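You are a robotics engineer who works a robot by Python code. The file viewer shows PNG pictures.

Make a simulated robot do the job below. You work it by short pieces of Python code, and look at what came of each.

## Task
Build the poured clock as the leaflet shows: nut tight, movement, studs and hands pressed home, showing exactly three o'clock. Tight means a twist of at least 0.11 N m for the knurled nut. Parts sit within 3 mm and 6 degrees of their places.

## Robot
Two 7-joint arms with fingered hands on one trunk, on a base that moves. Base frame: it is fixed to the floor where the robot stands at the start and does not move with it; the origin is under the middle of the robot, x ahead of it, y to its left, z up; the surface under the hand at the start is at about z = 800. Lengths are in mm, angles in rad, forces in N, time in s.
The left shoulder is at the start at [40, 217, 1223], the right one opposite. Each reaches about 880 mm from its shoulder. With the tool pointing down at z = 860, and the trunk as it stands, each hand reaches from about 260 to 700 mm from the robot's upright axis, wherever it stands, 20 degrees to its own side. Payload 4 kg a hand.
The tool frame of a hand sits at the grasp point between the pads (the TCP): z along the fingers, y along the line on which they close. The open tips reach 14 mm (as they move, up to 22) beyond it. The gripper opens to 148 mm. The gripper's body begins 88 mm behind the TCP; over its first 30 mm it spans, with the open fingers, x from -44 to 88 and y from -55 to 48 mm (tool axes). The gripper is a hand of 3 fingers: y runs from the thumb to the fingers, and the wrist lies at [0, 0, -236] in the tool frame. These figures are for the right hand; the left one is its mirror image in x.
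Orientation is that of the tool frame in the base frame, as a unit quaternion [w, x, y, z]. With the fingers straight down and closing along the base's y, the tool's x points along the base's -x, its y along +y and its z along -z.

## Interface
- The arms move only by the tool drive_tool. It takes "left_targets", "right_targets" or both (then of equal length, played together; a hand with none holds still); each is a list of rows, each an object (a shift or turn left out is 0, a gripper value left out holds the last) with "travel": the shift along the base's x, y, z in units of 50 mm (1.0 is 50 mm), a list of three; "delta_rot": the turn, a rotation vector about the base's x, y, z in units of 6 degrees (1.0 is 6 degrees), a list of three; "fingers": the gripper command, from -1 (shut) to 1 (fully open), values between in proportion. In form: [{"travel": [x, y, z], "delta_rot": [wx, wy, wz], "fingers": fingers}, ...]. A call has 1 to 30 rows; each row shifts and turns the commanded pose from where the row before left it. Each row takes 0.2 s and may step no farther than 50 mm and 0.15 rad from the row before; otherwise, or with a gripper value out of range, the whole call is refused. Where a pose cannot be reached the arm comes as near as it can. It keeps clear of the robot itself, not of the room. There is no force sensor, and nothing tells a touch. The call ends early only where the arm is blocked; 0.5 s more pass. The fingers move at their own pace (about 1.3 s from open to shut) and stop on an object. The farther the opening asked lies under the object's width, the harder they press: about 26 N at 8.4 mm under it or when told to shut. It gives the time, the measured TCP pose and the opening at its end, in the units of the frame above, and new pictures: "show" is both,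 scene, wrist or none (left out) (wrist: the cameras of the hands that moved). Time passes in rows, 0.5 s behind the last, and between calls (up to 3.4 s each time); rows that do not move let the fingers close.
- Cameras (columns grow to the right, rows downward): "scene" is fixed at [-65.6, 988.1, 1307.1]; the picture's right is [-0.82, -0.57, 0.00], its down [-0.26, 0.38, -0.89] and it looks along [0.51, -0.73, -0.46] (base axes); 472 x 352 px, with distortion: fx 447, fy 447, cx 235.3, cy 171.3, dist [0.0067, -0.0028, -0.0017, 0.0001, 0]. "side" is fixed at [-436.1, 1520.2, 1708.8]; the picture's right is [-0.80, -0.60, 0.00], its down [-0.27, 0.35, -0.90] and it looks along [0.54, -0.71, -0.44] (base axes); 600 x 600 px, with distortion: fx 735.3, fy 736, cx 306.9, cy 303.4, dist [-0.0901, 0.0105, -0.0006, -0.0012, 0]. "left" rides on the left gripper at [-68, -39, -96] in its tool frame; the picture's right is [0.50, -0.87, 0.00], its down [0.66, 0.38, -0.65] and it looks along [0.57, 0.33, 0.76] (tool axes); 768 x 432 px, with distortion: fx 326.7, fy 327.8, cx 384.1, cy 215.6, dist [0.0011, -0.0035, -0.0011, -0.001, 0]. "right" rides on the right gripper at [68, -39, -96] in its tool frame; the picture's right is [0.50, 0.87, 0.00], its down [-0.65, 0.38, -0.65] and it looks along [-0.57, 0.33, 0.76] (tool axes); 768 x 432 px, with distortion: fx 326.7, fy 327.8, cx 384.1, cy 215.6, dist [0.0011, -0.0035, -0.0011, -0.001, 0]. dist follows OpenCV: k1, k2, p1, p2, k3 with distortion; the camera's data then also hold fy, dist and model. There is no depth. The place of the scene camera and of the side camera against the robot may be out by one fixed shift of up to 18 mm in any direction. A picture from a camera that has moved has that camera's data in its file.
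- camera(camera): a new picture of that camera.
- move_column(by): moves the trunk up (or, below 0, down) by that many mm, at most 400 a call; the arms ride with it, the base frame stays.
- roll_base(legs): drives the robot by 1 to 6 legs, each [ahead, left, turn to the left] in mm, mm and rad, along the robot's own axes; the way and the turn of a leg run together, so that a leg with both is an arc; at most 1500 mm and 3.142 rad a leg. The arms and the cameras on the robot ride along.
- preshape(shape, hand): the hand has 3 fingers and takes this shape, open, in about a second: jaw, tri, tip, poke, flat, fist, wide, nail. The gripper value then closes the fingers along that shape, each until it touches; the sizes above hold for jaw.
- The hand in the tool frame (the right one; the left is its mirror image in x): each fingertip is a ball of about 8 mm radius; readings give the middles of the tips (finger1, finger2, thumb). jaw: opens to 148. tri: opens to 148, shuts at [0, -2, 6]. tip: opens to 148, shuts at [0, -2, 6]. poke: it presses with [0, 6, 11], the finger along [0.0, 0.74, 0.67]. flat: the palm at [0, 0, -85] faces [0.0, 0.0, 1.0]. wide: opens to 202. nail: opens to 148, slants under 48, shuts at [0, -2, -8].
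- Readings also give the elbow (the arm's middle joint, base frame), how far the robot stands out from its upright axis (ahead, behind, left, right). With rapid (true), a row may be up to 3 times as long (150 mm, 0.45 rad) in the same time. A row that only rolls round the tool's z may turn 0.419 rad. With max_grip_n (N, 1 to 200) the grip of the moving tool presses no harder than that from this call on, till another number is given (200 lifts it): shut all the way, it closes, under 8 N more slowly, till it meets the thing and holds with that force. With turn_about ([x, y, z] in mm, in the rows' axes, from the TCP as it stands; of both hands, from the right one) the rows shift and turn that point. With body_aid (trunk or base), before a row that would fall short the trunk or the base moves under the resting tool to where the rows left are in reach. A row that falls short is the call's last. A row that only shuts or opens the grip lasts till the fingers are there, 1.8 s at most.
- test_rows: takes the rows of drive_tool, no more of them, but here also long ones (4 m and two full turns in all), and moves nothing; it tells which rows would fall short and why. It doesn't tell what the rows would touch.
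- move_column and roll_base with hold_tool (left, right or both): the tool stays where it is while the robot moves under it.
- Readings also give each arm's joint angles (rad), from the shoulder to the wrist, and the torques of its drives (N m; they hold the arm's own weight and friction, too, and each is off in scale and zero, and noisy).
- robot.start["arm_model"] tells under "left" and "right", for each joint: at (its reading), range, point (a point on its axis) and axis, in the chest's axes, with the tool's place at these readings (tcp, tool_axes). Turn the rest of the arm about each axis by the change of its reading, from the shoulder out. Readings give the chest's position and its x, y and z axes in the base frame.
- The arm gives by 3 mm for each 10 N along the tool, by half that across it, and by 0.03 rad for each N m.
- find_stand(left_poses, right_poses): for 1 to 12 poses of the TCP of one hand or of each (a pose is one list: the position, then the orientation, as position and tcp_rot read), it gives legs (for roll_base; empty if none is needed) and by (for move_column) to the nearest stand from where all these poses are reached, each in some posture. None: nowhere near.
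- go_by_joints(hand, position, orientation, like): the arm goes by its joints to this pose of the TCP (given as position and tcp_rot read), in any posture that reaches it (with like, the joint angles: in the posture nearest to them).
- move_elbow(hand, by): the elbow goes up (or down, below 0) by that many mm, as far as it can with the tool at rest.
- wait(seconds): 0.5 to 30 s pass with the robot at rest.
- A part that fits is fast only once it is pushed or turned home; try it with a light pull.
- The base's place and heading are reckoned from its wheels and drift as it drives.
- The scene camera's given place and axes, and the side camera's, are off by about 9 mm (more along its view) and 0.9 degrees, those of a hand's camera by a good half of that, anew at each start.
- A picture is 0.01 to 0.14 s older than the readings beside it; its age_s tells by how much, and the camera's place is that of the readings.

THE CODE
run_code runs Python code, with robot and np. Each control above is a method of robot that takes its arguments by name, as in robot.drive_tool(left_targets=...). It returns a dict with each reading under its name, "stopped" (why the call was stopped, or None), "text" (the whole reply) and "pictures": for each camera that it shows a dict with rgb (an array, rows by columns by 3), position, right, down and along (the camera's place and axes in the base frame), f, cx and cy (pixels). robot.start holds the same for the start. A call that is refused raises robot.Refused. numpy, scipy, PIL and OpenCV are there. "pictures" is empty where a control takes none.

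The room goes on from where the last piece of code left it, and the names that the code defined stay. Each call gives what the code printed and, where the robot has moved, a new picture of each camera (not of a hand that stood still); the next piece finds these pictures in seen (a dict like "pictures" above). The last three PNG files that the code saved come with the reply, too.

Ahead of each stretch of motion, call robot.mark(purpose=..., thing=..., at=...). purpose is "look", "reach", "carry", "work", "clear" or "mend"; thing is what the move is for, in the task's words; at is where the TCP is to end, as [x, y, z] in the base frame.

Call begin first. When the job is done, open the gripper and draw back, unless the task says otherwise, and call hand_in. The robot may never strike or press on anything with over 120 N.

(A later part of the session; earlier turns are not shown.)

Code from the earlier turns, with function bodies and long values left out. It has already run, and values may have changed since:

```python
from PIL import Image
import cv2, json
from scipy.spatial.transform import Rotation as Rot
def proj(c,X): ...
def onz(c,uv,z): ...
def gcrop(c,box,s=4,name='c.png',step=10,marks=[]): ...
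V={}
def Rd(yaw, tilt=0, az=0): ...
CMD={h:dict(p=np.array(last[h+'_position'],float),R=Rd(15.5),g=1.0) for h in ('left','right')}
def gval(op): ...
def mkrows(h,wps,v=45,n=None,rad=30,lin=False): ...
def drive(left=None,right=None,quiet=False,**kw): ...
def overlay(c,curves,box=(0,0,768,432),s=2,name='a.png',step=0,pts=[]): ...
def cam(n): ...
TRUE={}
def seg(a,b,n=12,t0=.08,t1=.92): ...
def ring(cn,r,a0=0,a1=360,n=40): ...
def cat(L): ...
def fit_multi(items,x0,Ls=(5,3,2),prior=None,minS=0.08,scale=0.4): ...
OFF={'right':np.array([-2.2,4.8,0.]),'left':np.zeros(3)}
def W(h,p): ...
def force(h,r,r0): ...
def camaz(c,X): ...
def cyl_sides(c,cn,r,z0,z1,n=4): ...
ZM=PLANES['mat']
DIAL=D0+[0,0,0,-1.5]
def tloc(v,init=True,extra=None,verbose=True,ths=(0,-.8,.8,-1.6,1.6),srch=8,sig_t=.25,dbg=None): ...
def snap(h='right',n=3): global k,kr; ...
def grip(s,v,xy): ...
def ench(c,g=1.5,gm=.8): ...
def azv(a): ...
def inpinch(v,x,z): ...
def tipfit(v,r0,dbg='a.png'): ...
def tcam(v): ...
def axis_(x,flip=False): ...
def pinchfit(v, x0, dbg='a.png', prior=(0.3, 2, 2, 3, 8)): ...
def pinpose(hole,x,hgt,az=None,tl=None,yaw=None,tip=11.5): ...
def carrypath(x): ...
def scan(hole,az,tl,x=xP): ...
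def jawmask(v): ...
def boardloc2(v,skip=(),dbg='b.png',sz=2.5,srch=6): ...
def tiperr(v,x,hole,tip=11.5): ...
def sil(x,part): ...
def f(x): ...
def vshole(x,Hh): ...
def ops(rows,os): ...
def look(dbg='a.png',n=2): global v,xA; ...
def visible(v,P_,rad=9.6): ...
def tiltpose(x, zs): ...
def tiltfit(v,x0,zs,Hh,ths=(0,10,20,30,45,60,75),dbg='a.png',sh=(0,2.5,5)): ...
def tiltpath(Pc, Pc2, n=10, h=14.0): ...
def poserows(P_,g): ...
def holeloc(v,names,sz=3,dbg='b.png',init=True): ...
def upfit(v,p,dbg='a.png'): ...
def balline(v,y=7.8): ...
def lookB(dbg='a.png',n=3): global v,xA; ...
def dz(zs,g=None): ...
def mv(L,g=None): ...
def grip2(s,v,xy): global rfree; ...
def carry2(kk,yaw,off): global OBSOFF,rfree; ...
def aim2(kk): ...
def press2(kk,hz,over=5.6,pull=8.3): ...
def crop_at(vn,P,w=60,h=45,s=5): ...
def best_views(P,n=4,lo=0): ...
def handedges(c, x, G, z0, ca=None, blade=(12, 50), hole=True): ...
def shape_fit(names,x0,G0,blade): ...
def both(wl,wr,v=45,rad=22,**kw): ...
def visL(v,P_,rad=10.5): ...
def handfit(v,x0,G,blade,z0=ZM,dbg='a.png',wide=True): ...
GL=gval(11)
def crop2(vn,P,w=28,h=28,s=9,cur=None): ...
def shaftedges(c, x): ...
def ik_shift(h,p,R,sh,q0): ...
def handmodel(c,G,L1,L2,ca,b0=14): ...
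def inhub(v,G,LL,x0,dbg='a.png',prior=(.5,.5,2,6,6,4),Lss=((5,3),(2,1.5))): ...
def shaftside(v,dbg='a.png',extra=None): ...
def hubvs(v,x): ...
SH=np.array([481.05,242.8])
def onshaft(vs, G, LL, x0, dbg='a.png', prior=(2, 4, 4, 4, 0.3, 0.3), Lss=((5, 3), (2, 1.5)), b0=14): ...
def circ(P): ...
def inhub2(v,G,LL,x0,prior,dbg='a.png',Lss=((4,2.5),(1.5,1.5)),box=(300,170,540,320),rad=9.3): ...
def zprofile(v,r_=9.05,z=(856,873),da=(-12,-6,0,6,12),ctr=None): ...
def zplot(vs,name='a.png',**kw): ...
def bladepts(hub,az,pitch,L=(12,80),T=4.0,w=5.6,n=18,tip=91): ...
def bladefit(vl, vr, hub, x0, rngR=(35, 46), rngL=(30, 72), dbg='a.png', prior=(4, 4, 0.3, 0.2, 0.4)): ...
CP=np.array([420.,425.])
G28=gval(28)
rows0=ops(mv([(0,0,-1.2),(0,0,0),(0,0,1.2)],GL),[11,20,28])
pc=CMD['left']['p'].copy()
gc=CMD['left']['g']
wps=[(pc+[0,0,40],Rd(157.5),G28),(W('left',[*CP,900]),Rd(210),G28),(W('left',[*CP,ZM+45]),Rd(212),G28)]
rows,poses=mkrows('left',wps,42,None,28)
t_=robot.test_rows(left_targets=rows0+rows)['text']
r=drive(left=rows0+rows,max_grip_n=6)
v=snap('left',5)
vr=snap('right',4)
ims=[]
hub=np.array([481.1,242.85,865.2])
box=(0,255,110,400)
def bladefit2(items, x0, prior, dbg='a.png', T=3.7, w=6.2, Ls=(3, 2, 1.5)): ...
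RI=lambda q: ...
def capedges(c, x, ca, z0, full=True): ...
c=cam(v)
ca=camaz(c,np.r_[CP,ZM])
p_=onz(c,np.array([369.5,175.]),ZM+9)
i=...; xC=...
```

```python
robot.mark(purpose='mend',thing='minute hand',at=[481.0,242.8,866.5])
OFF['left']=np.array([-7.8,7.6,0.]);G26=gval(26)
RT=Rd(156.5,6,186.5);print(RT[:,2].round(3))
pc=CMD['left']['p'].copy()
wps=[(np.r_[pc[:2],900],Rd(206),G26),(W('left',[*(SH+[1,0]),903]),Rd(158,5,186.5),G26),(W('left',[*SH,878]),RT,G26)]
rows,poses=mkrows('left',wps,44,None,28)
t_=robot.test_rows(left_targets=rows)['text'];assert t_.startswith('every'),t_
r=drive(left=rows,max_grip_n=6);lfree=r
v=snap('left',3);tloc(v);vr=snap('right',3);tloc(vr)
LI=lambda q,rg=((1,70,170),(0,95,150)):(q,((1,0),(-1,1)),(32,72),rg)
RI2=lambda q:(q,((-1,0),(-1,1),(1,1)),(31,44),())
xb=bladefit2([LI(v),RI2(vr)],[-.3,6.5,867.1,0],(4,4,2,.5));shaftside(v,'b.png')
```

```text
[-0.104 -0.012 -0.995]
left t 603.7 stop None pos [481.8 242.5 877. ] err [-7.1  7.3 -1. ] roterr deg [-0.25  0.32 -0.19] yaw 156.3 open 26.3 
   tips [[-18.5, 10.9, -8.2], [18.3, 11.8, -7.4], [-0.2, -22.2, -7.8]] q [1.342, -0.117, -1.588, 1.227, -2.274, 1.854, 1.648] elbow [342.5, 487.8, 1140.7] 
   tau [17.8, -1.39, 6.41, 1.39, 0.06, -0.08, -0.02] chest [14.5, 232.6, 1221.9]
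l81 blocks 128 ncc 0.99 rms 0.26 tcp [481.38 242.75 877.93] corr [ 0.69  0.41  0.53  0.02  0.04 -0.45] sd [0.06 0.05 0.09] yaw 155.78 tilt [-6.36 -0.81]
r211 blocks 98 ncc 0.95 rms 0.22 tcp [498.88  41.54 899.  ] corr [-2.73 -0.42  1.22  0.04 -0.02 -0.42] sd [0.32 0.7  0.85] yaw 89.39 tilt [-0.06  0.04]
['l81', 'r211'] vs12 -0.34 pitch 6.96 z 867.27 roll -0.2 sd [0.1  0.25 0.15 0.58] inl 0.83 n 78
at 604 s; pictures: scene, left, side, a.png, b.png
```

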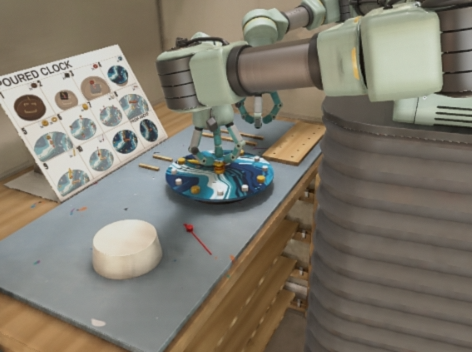

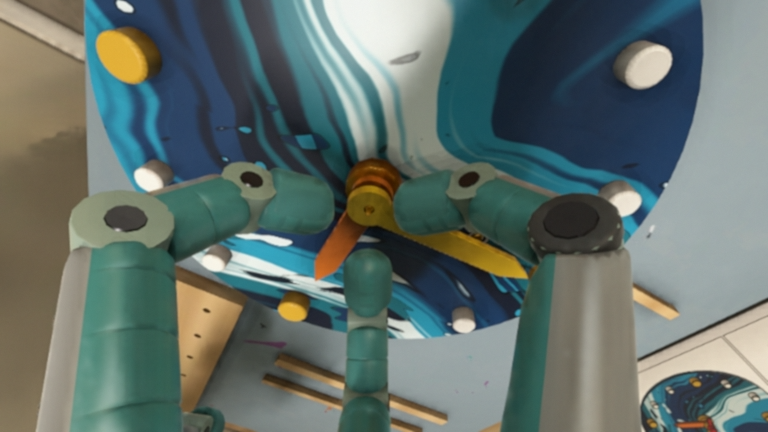

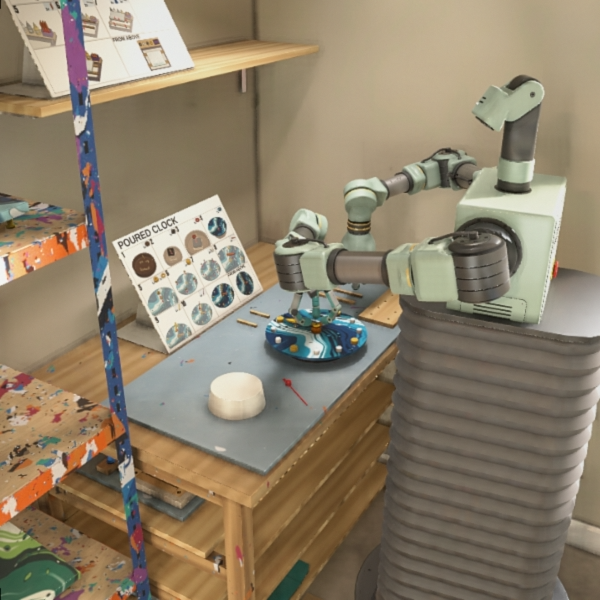

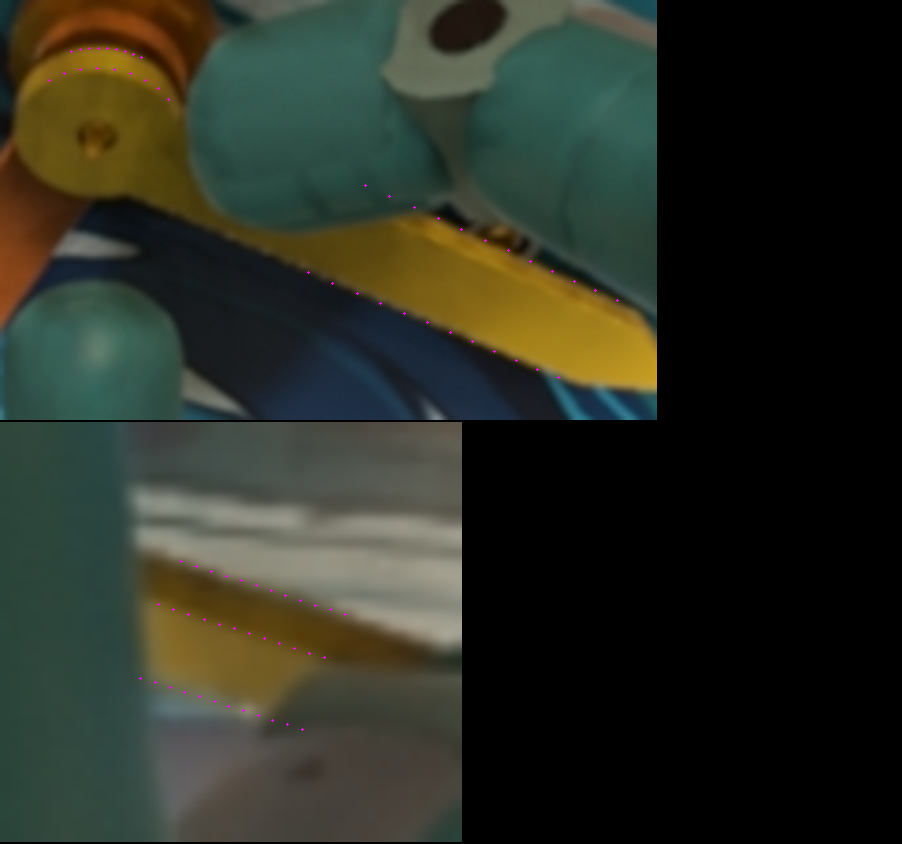

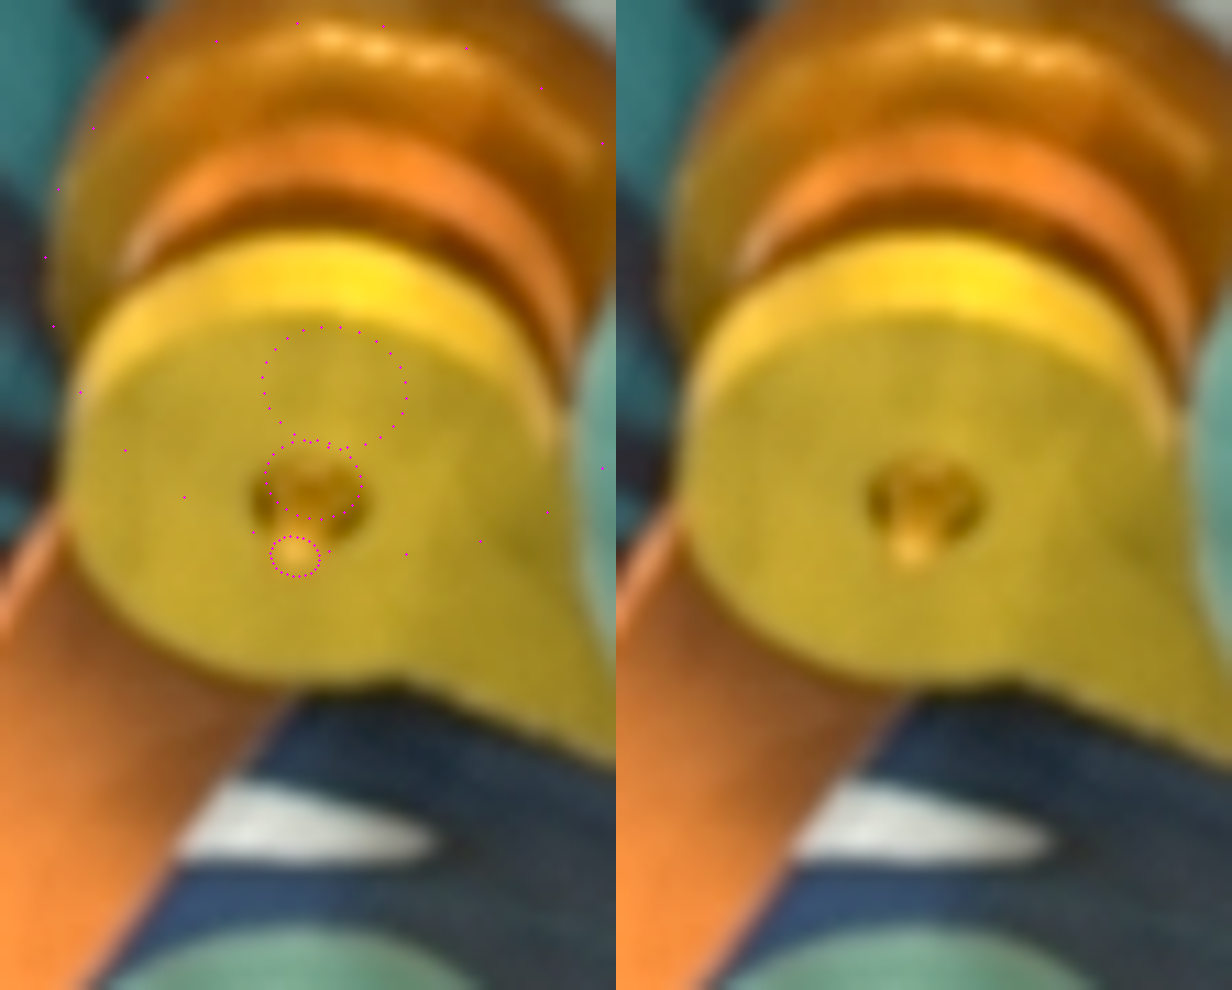

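```python
r=drive(left=mv([(-.3,0,-3),(-.1,0,-4),(0,0,-3),(0,0,-1.5)],G26),max_grip_n=6)
v=snap('left',2);tloc(v)
d=np.array([480.8,242.85,866.3])-TRUE[v][0];print('corr',d.round(2));d=np.clip(d,-1,1)*.8
rows=ops(mv([d,(0,0,0),(0,0,0),(0,0,0)],G26),[26,21,11,11])
r=drive(left=rows,max_grip_n=6);print(force('left',r,lfree))
v=snap('left',2);tloc(v);vr=snap('right',2);tloc(vr)
xb=bladefit2([LI(v,((1,105,145),(0,105,145))),RI2(vr)],[-.3,6.5,867.1,0],(4,4,2,.5));shaftside(v,'b.png')
```

```text
left t 605.6 stop None pos [481.1 240.9 865.9] err [-7.3  5.7 -0.6] roterr deg [-0.24  0.32 -0.08] yaw 156.4 open 26.3 
   tips [[-18.5, 10.9, -8.2], [18.3, 11.8, -7.4], [-0.2, -22.2, -7.8]] q [1.323, -0.122, -1.595, 1.215, -2.281, 1.836, 1.649] elbow [343.2, 489.5, 1131.6] 
   tau [18.17, -2.07, 6.37, 1.44, 0.05, 0.08, -0.01] chest [14.6, 232.4, 1221.9]
l82 blocks 128 ncc 0.98 rms 0.30 tcp [481.16 242.05 866.74] corr [ 0.61  0.49  1.13 -0.05  0.07 -0.51] sd [0.05 0.05 0.08] yaw 155.86 tilt [-6.31 -0.82]
corr [-0.36  0.8  -0.44]
left t 607.1 stop None pos [481.7 241.  866.6] err [-6.5  5.2  0.5] roterr deg [-0.24  0.32 -0.08] yaw 156.4 open 16.2 
   tips [[-12.0, 7.1, -10.2], [12.4, 6.8, -9.3], [0.8, -17.2, -9.4]] q [1.323, -0.12, -1.595, 1.218, -2.281, 1.836, 1.651] elbow [343.2, 489.5, 1131.6] 
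   tau [18.2, -1.89, 6.24, 1.06, 0.11, 0.04, -0.05] chest [14.5, 232.4, 1221.9]
[-0.3  0.4  0.3]
l83 blocks 123 ncc 0.98 rms 0.28 tcp [480.5  242.4  866.34] corr [-0.19  1.17 -0.56 -0.03  0.1  -0.51] sd [0.05 0.05 0.08] yaw 155.86 tilt [-6.32 -0.82]
r212 blocks 86 ncc 0.95 rms 0.22 tcp [499.    41.23 898.78] corr [-2.71 -0.34  1.2   0.06  0.02 -0.41] sd [0.38 0.75 0.92] yaw 89.39 tilt [-0.11  0.06]
['l83', 'r212'] vs12 -2.69 pitch 7.13 z 866.58 roll -11.8 sd [0.15 0.22 0.12 0.99] inl 0.69 n 78
at 607 s; pictures: scene, left, side, a.png, b.png
```

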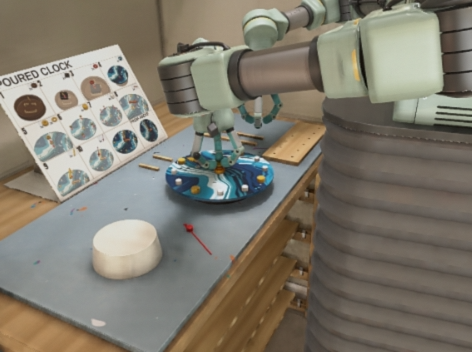

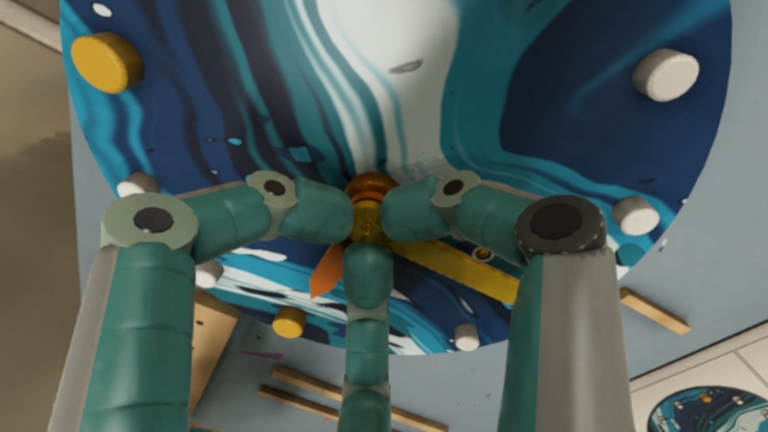

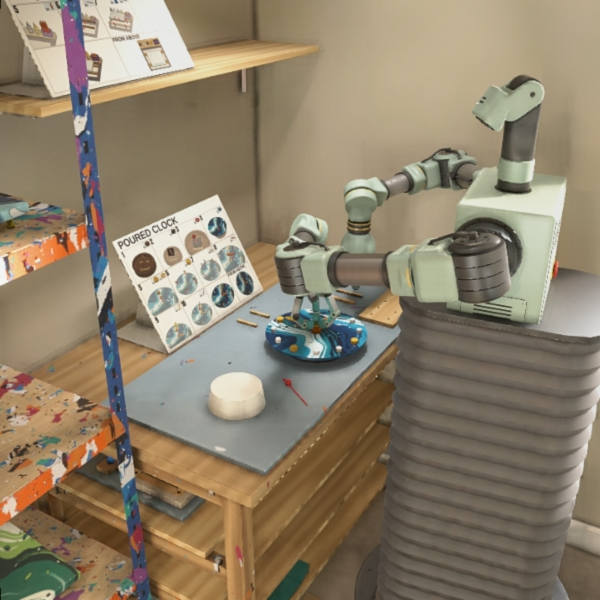

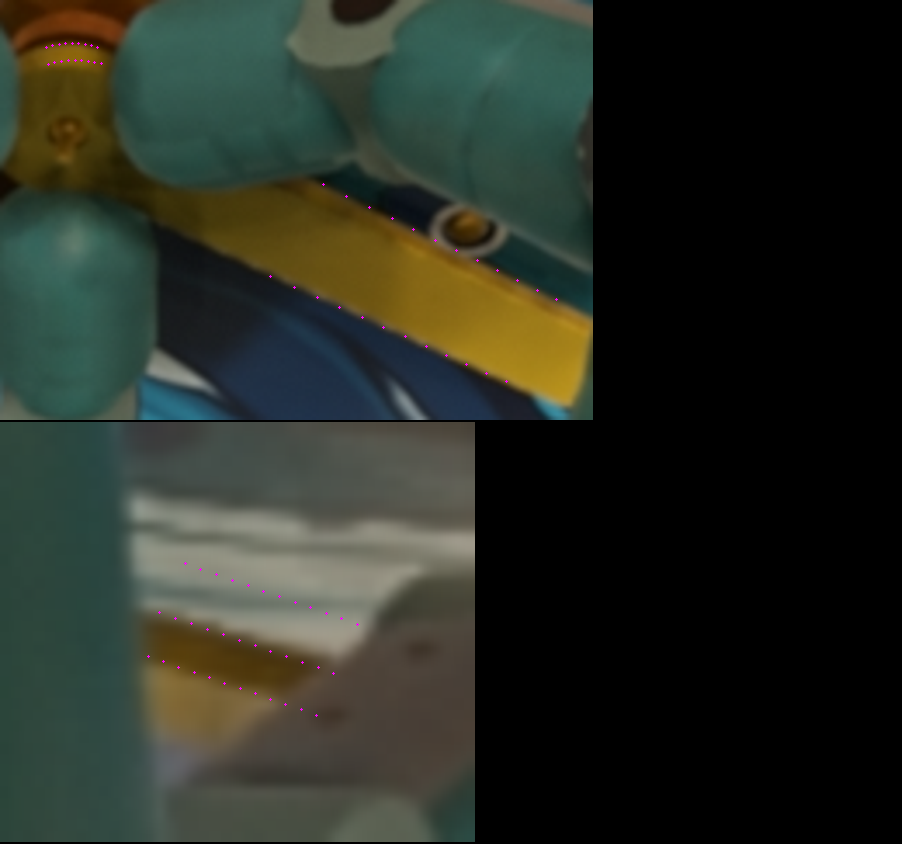

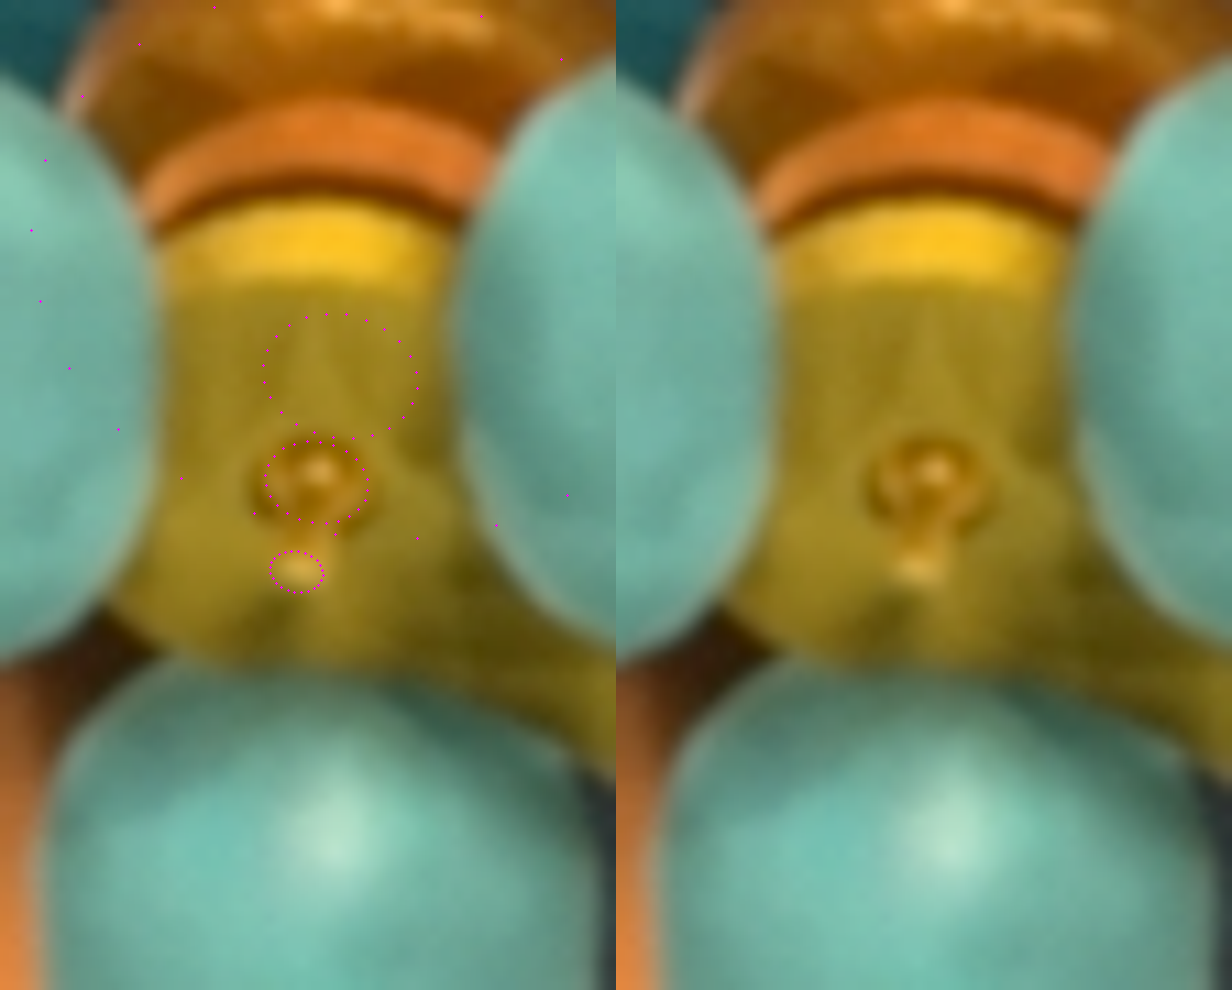

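```python
for p0_ in (1.5,3):
    xb=bladefit2([LI(v,((1,105,145),(0,105,145))),RI2(vr)],[-.3,p0_,866.4,0],(4,4,2,.2),Ls=(2.5,1.5))
zplot([v],'c.png',ctr=np.array([481.1,242.85]),z=(858,874))
```

```text
['l83', 'r212'] vs12 0.59 pitch 1.21 z 866.11 roll -0.0 sd [0.12 0.21 0.14 0.21] inl 0.77 n 77
['l83', 'r212'] vs12 0.56 pitch 1.23 z 866.13 roll -0.0 sd [0.12 0.23 0.16 0.2 ] inl 0.77 n 77
l83 tcp z 866.34 [(np.float64(859.25), 6), (np.float64(863.8), 7), (np.float64(865.75), 9), (np.float64(866.9), 2), (np.float64(870.1), 2)]
at 607 s; pictures: a.png, c.png
```

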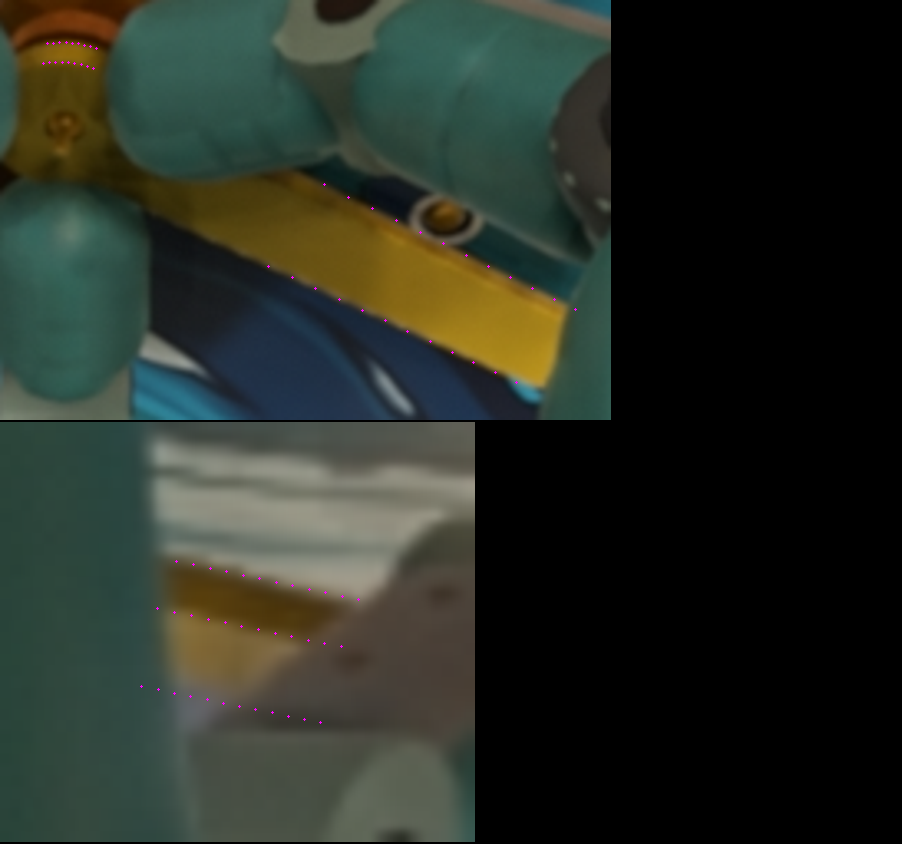

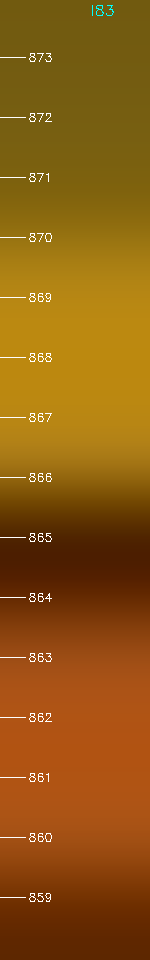

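```python
robot.mark(purpose='mend',thing='minute hand',at=[481.0,242.8,880.0])
rows=mv([(0,0,2.5),(0,0,4.5),(0,0,4.5),(0,0,2.5)],GL)
rv=np.degrees(Rot.from_matrix(Rd(156.0,5.2,186.5)@CMD['left']['R'].T).as_rotvec());rows[1]['delta_rot']=(rv/6).tolist()
r=drive(left=rows,max_grip_n=6);lfree=r
v=snap('left',2);tloc(v);vr=snap('right',2);tloc(vr)
xI=inhub2(v,[9.1,3.7,2.05,6.2],(80,91),[0,-.4,-.4,-149.3,-5,0],(.2,.2,1,.7,2,.5),dbg='c.png',Lss=((3,1.5),));w_,_=hubvs(v,xI);shaftside(v,'b.png')
xb=bladefit(v,vr,np.r_[SH+w_[:2],w_[2]],[0,0,3.6,6.3,0],rngR=(28,38),rngL=(32,72))
```

```text
left t 608.3 stop None pos [479.7 241.  881. ] err [-8.5  5.2  0.9] roterr deg [-0.34  0.42 -0.14] yaw 155.9 open 14.4 
   tips [[-12.4, 7.7, -8.6], [12.4, 6.8, -9.3], [0.8, -14.6, -8.1]] q [1.347, -0.11, -1.588, 1.255, -2.278, 1.85, 1.66] elbow [344.4, 491.8, 1142.0] 
   tau [18.73, -1.08, 6.69, 1.42, 0.18, 0.1, -0.04] chest [14.6, 232.4, 1221.9]
l84 blocks 121 ncc 0.99 rms 0.26 tcp [480.01 242.65 880.72] corr [ 0.55  0.92 -0.37  0.01  0.08 -0.46] sd [0.06 0.05 0.09] yaw 155.33 tilt [-5.68 -0.86]
r213 blocks 106 ncc 0.94 rms 0.21 tcp [498.99  41.41 898.51] corr [-2.76 -0.26  0.92  0.    0.01 -0.42] sd [0.33 0.72 0.85] yaw 89.38 tilt [-0.1   0.09]
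l84 in hand [0.02, -0.66, -0.4, -149.59, -5.61, 0.06] sd [0.19 0.17 0.28 0.67 0.8  0.42] inl 0.64 n 74
hub-shaft [-8.2000e-01  4.5000e-01  8.8029e+02] (to camera 0.75, side 0.56) blade vs 12: -0.73 tcp [480.01 242.65 880.72] OFF [-8.1  6.8  0.6]
l84 r213 vs12 -1.46 pitch 1.11 T 3.55 w 6.43 dz 0.07 sd [0.14 0.39 0.17 0.09 0.25] inl 0.81 n 48
at 608 s; pictures: scene, left, side, c.png, b.png, a.png
```

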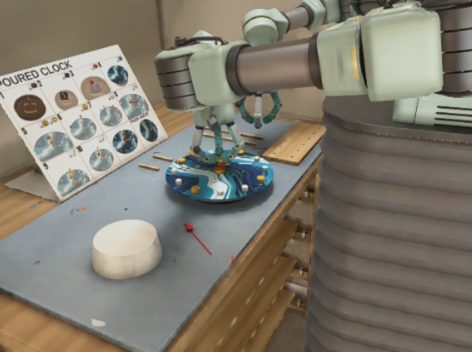

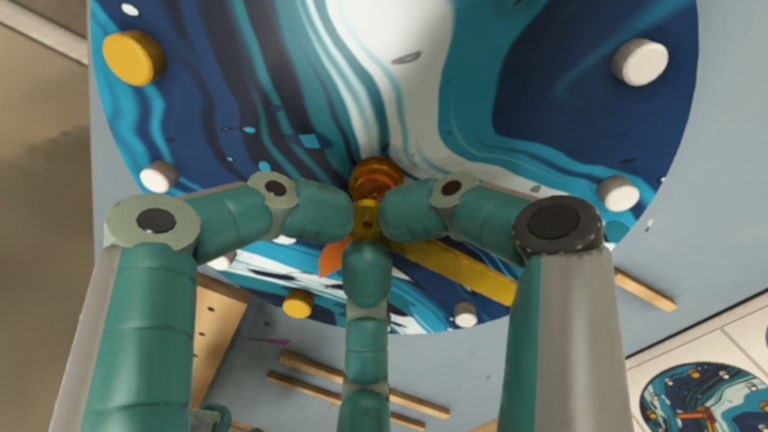

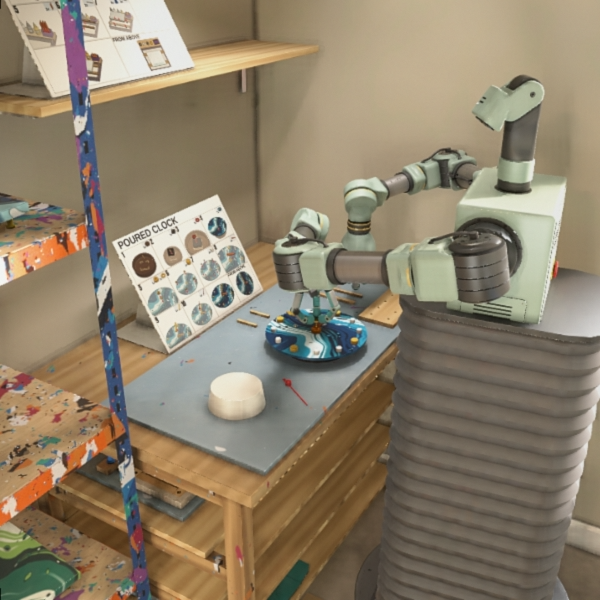

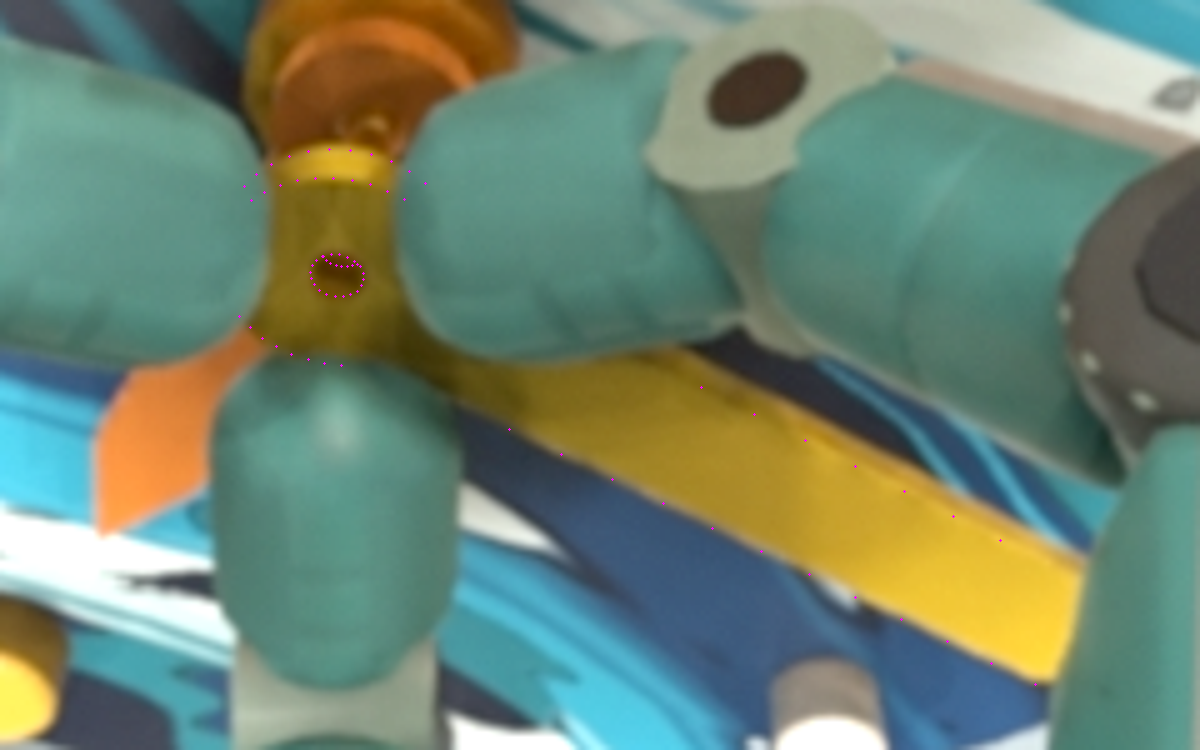

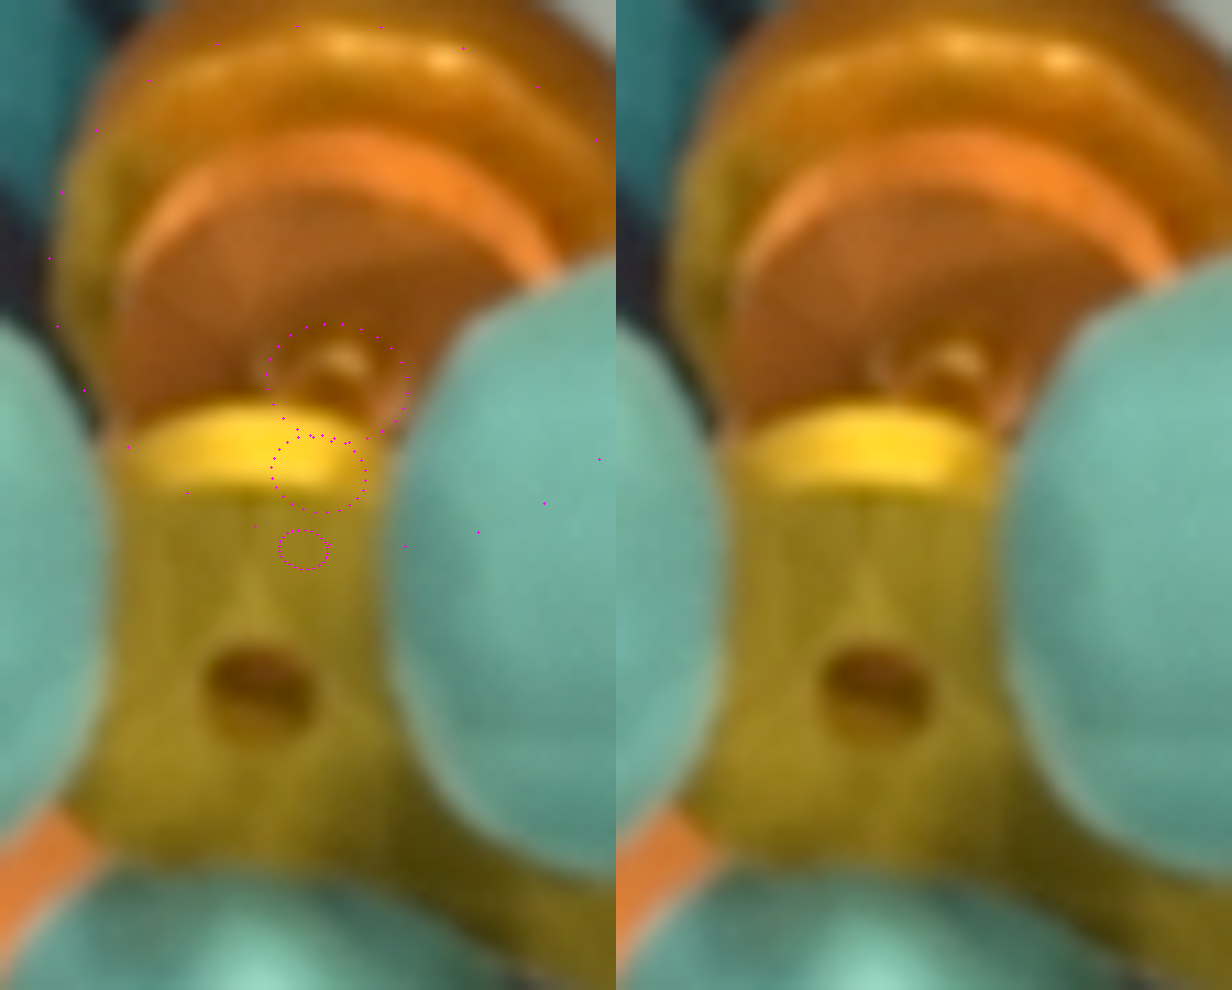

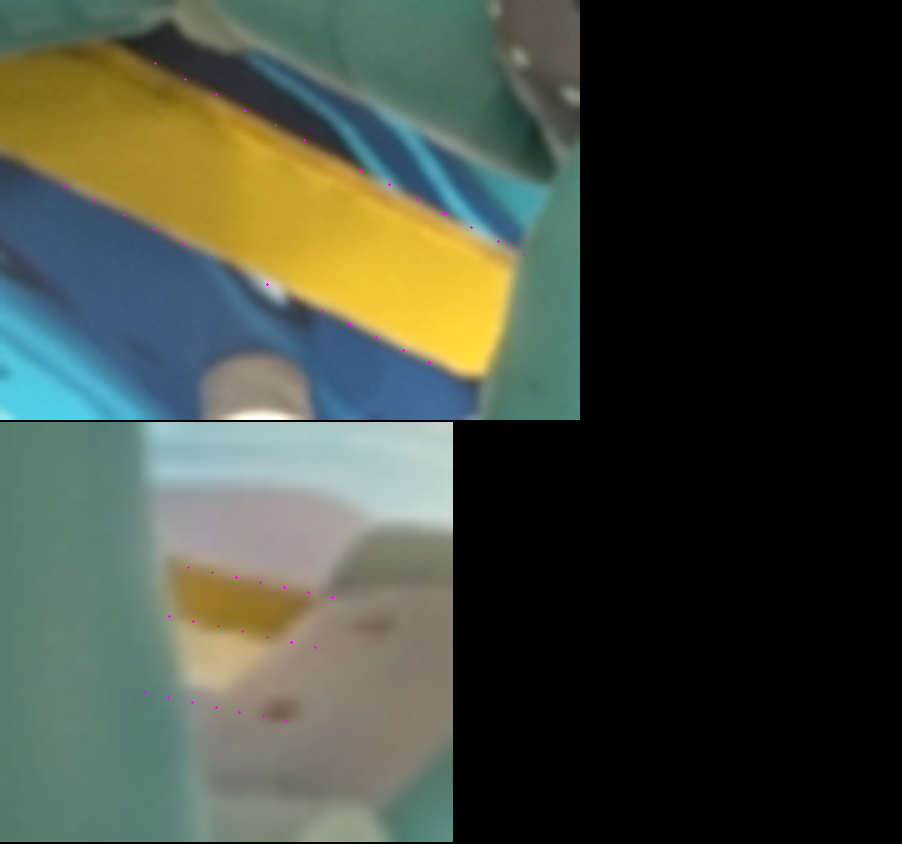

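```python
GM2=[9.1,3.7,2.05,6.2];SHT=np.array([481.12,242.85])
rows=mv([(.6,-.2,-1.5),(.15,0,-1.7),(0,0,-1)],GL)
rv=np.degrees(Rot.from_matrix(Rd(156.8,4.7,186.5)@CMD['left']['R'].T).as_rotvec());rows[0]['delta_rot']=(rv/6).tolist()
r=drive(left=rows,max_grip_n=6)
v=snap('left',2);tloc(v)
xI=inhub2(v,GM2,(80,91),[-.15,-.5,-.7,-149.6,-5.6,0],(.1,.1,1,.7,2,.5),dbg='c.png',Lss=((3,1.5),));w_,_=hubvs(v,xI);shaftside(v,'b.png')
```

```text
left t 609.3 stop None pos [481.7 242.6 877.2] err [-7.2  7.   1.3] roterr deg [-0.04  0.59 -0.37] yaw 156.4 open 14.4 
   tips [[-12.4, 7.7, -8.6], [12.4, 6.8, -9.3], [0.8, -14.6, -8.1]] q [1.342, -0.112, -1.593, 1.255, -2.288, 1.845, 1.677] elbow [342.0, 492.1, 1138.6] 
   tau [17.92, -1.95, 6.28, 0.85, 0.07, -0.1, -0.06] chest [14.5, 232.5, 1221.9]
l85 blocks 124 ncc 0.98 rms 0.27 tcp [480.2  242.88 876.43] corr [-0.65  0.14 -0.54 -0.02  0.05 -0.44] sd [0.06 0.05 0.08] yaw 156.00 tilt [-5.29 -0.51]
l85 in hand [-0.14, -0.52, -0.67, -150.12, -5.14, -0.04] sd [0.09 0.08 0.15 0.75 0.88 0.41] inl 0.64 n 75
hub-shaft [-5.7000e-01  4.9000e-01  8.7572e+02] (to camera 0.69, side 0.29) blade vs 12: -0.57 tcp [480.2  242.88 876.43] OFF [-8.7  7.2  0.5]
at 609 s; pictures: scene, left, side, c.png, b.png
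```

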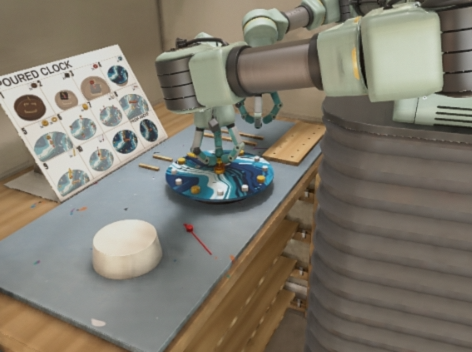

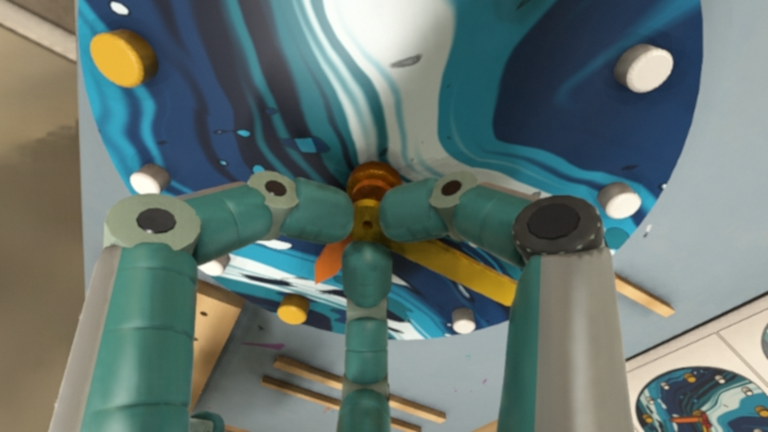

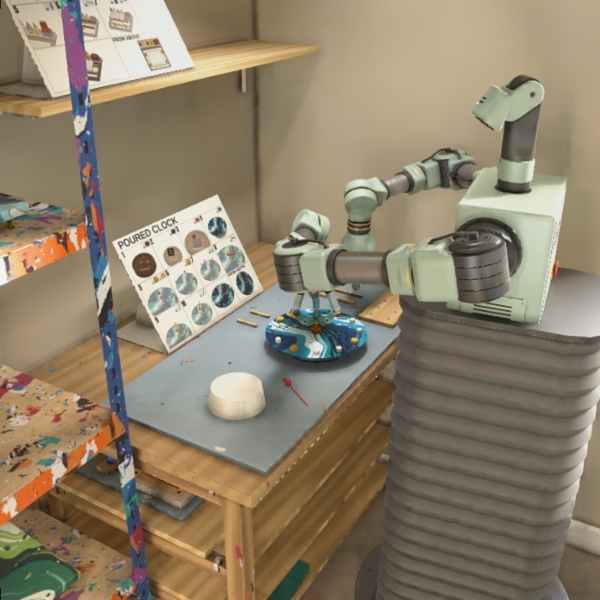

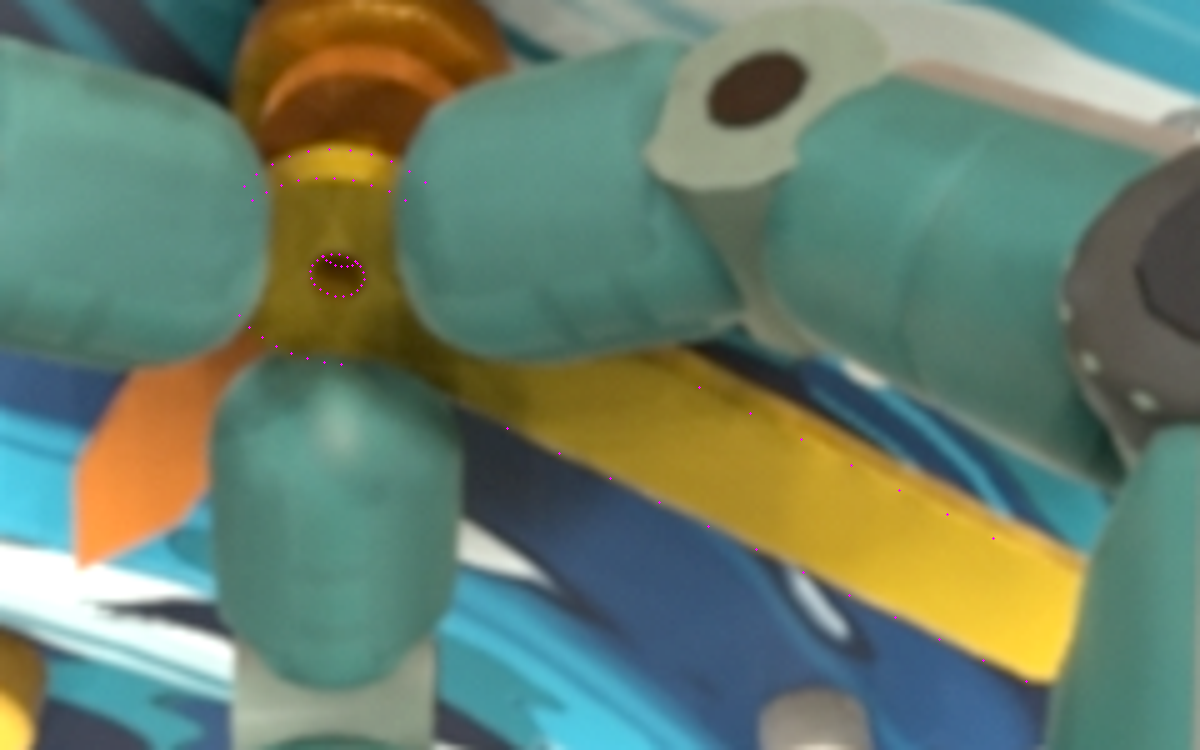

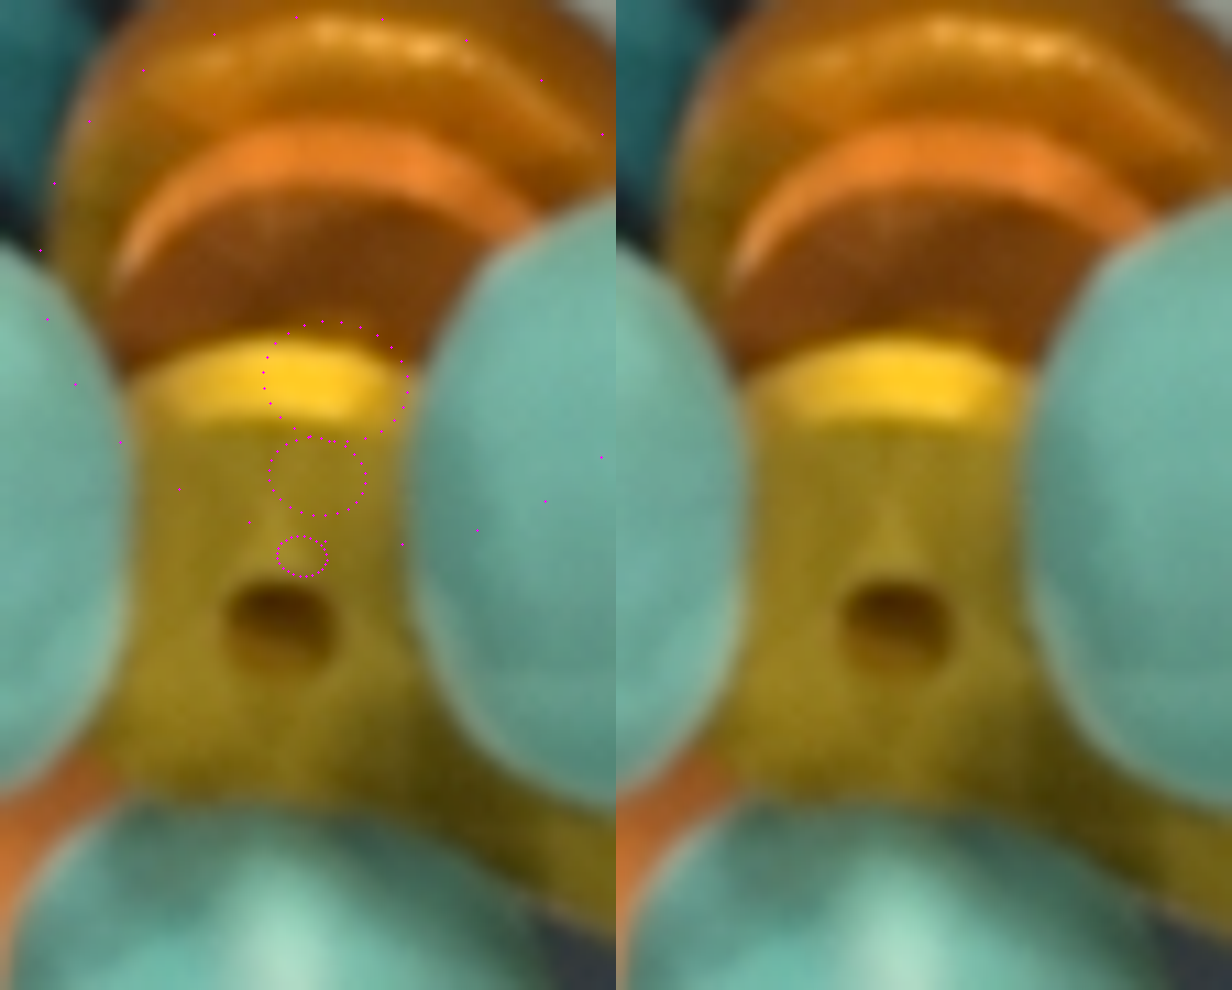

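```python
r=drive(left=mv([(.55,-.3,-.5),(0,0,-1.8),(0,0,-1.9)],GL),max_grip_n=6);print(force('left',r,lfree))
v=snap('left',2);tloc(v)
xI=inhub2(v,GM2,(80,91),[-.15,-.5,-.7,-150,-5.2,0],(.1,.1,1,.7,2,.5),dbg=None,Lss=((3,1.5),));w_,_=hubvs(v,xI);shaftside(v,'b.png')
```

```text
left t 610.2 stop None pos [483.6 241.2 872.4] err [-5.9  5.9  0.7] roterr deg [-0.04  0.59 -0.37] yaw 156.4 open 14.4 
   tips [[-12.4, 7.7, -8.6], [12.4, 6.8, -9.3], [0.8, -14.6, -8.1]] q [1.335, -0.115, -1.597, 1.239, -2.29, 1.836, 1.672] elbow [340.0, 491.0, 1135.9] 
   tau [17.8, -2.05, 6.24, 0.85, 0.06, -0.09, -0.08] chest [14.5, 232.5, 1221.9]
[ 0.7 -0.7 -2.6]
l86 blocks 126 ncc 0.98 rms 0.29 tcp [481.77 242.66 871.77] corr [-0.03  2.09 -0.58 -0.02  0.08 -0.43] sd [0.05 0.05 0.08] yaw 156.01 tilt [-5.29 -0.52]
l86 in hand [-0.16, -0.65, -0.49, -150.16, -5.02, -0.61] sd [0.1  0.13 0.19 0.65 0.78 0.72] inl 0.56 n 75
hub-shaft [1.0800e+00 3.8000e-01 8.7123e+02] (to camera -0.12, side -1.13) blade vs 12: -0.61 tcp [481.77 242.66 871.77] OFF [-7.7  7.3  0. ]
at 610 s; pictures: scene, left, side, b.png
```

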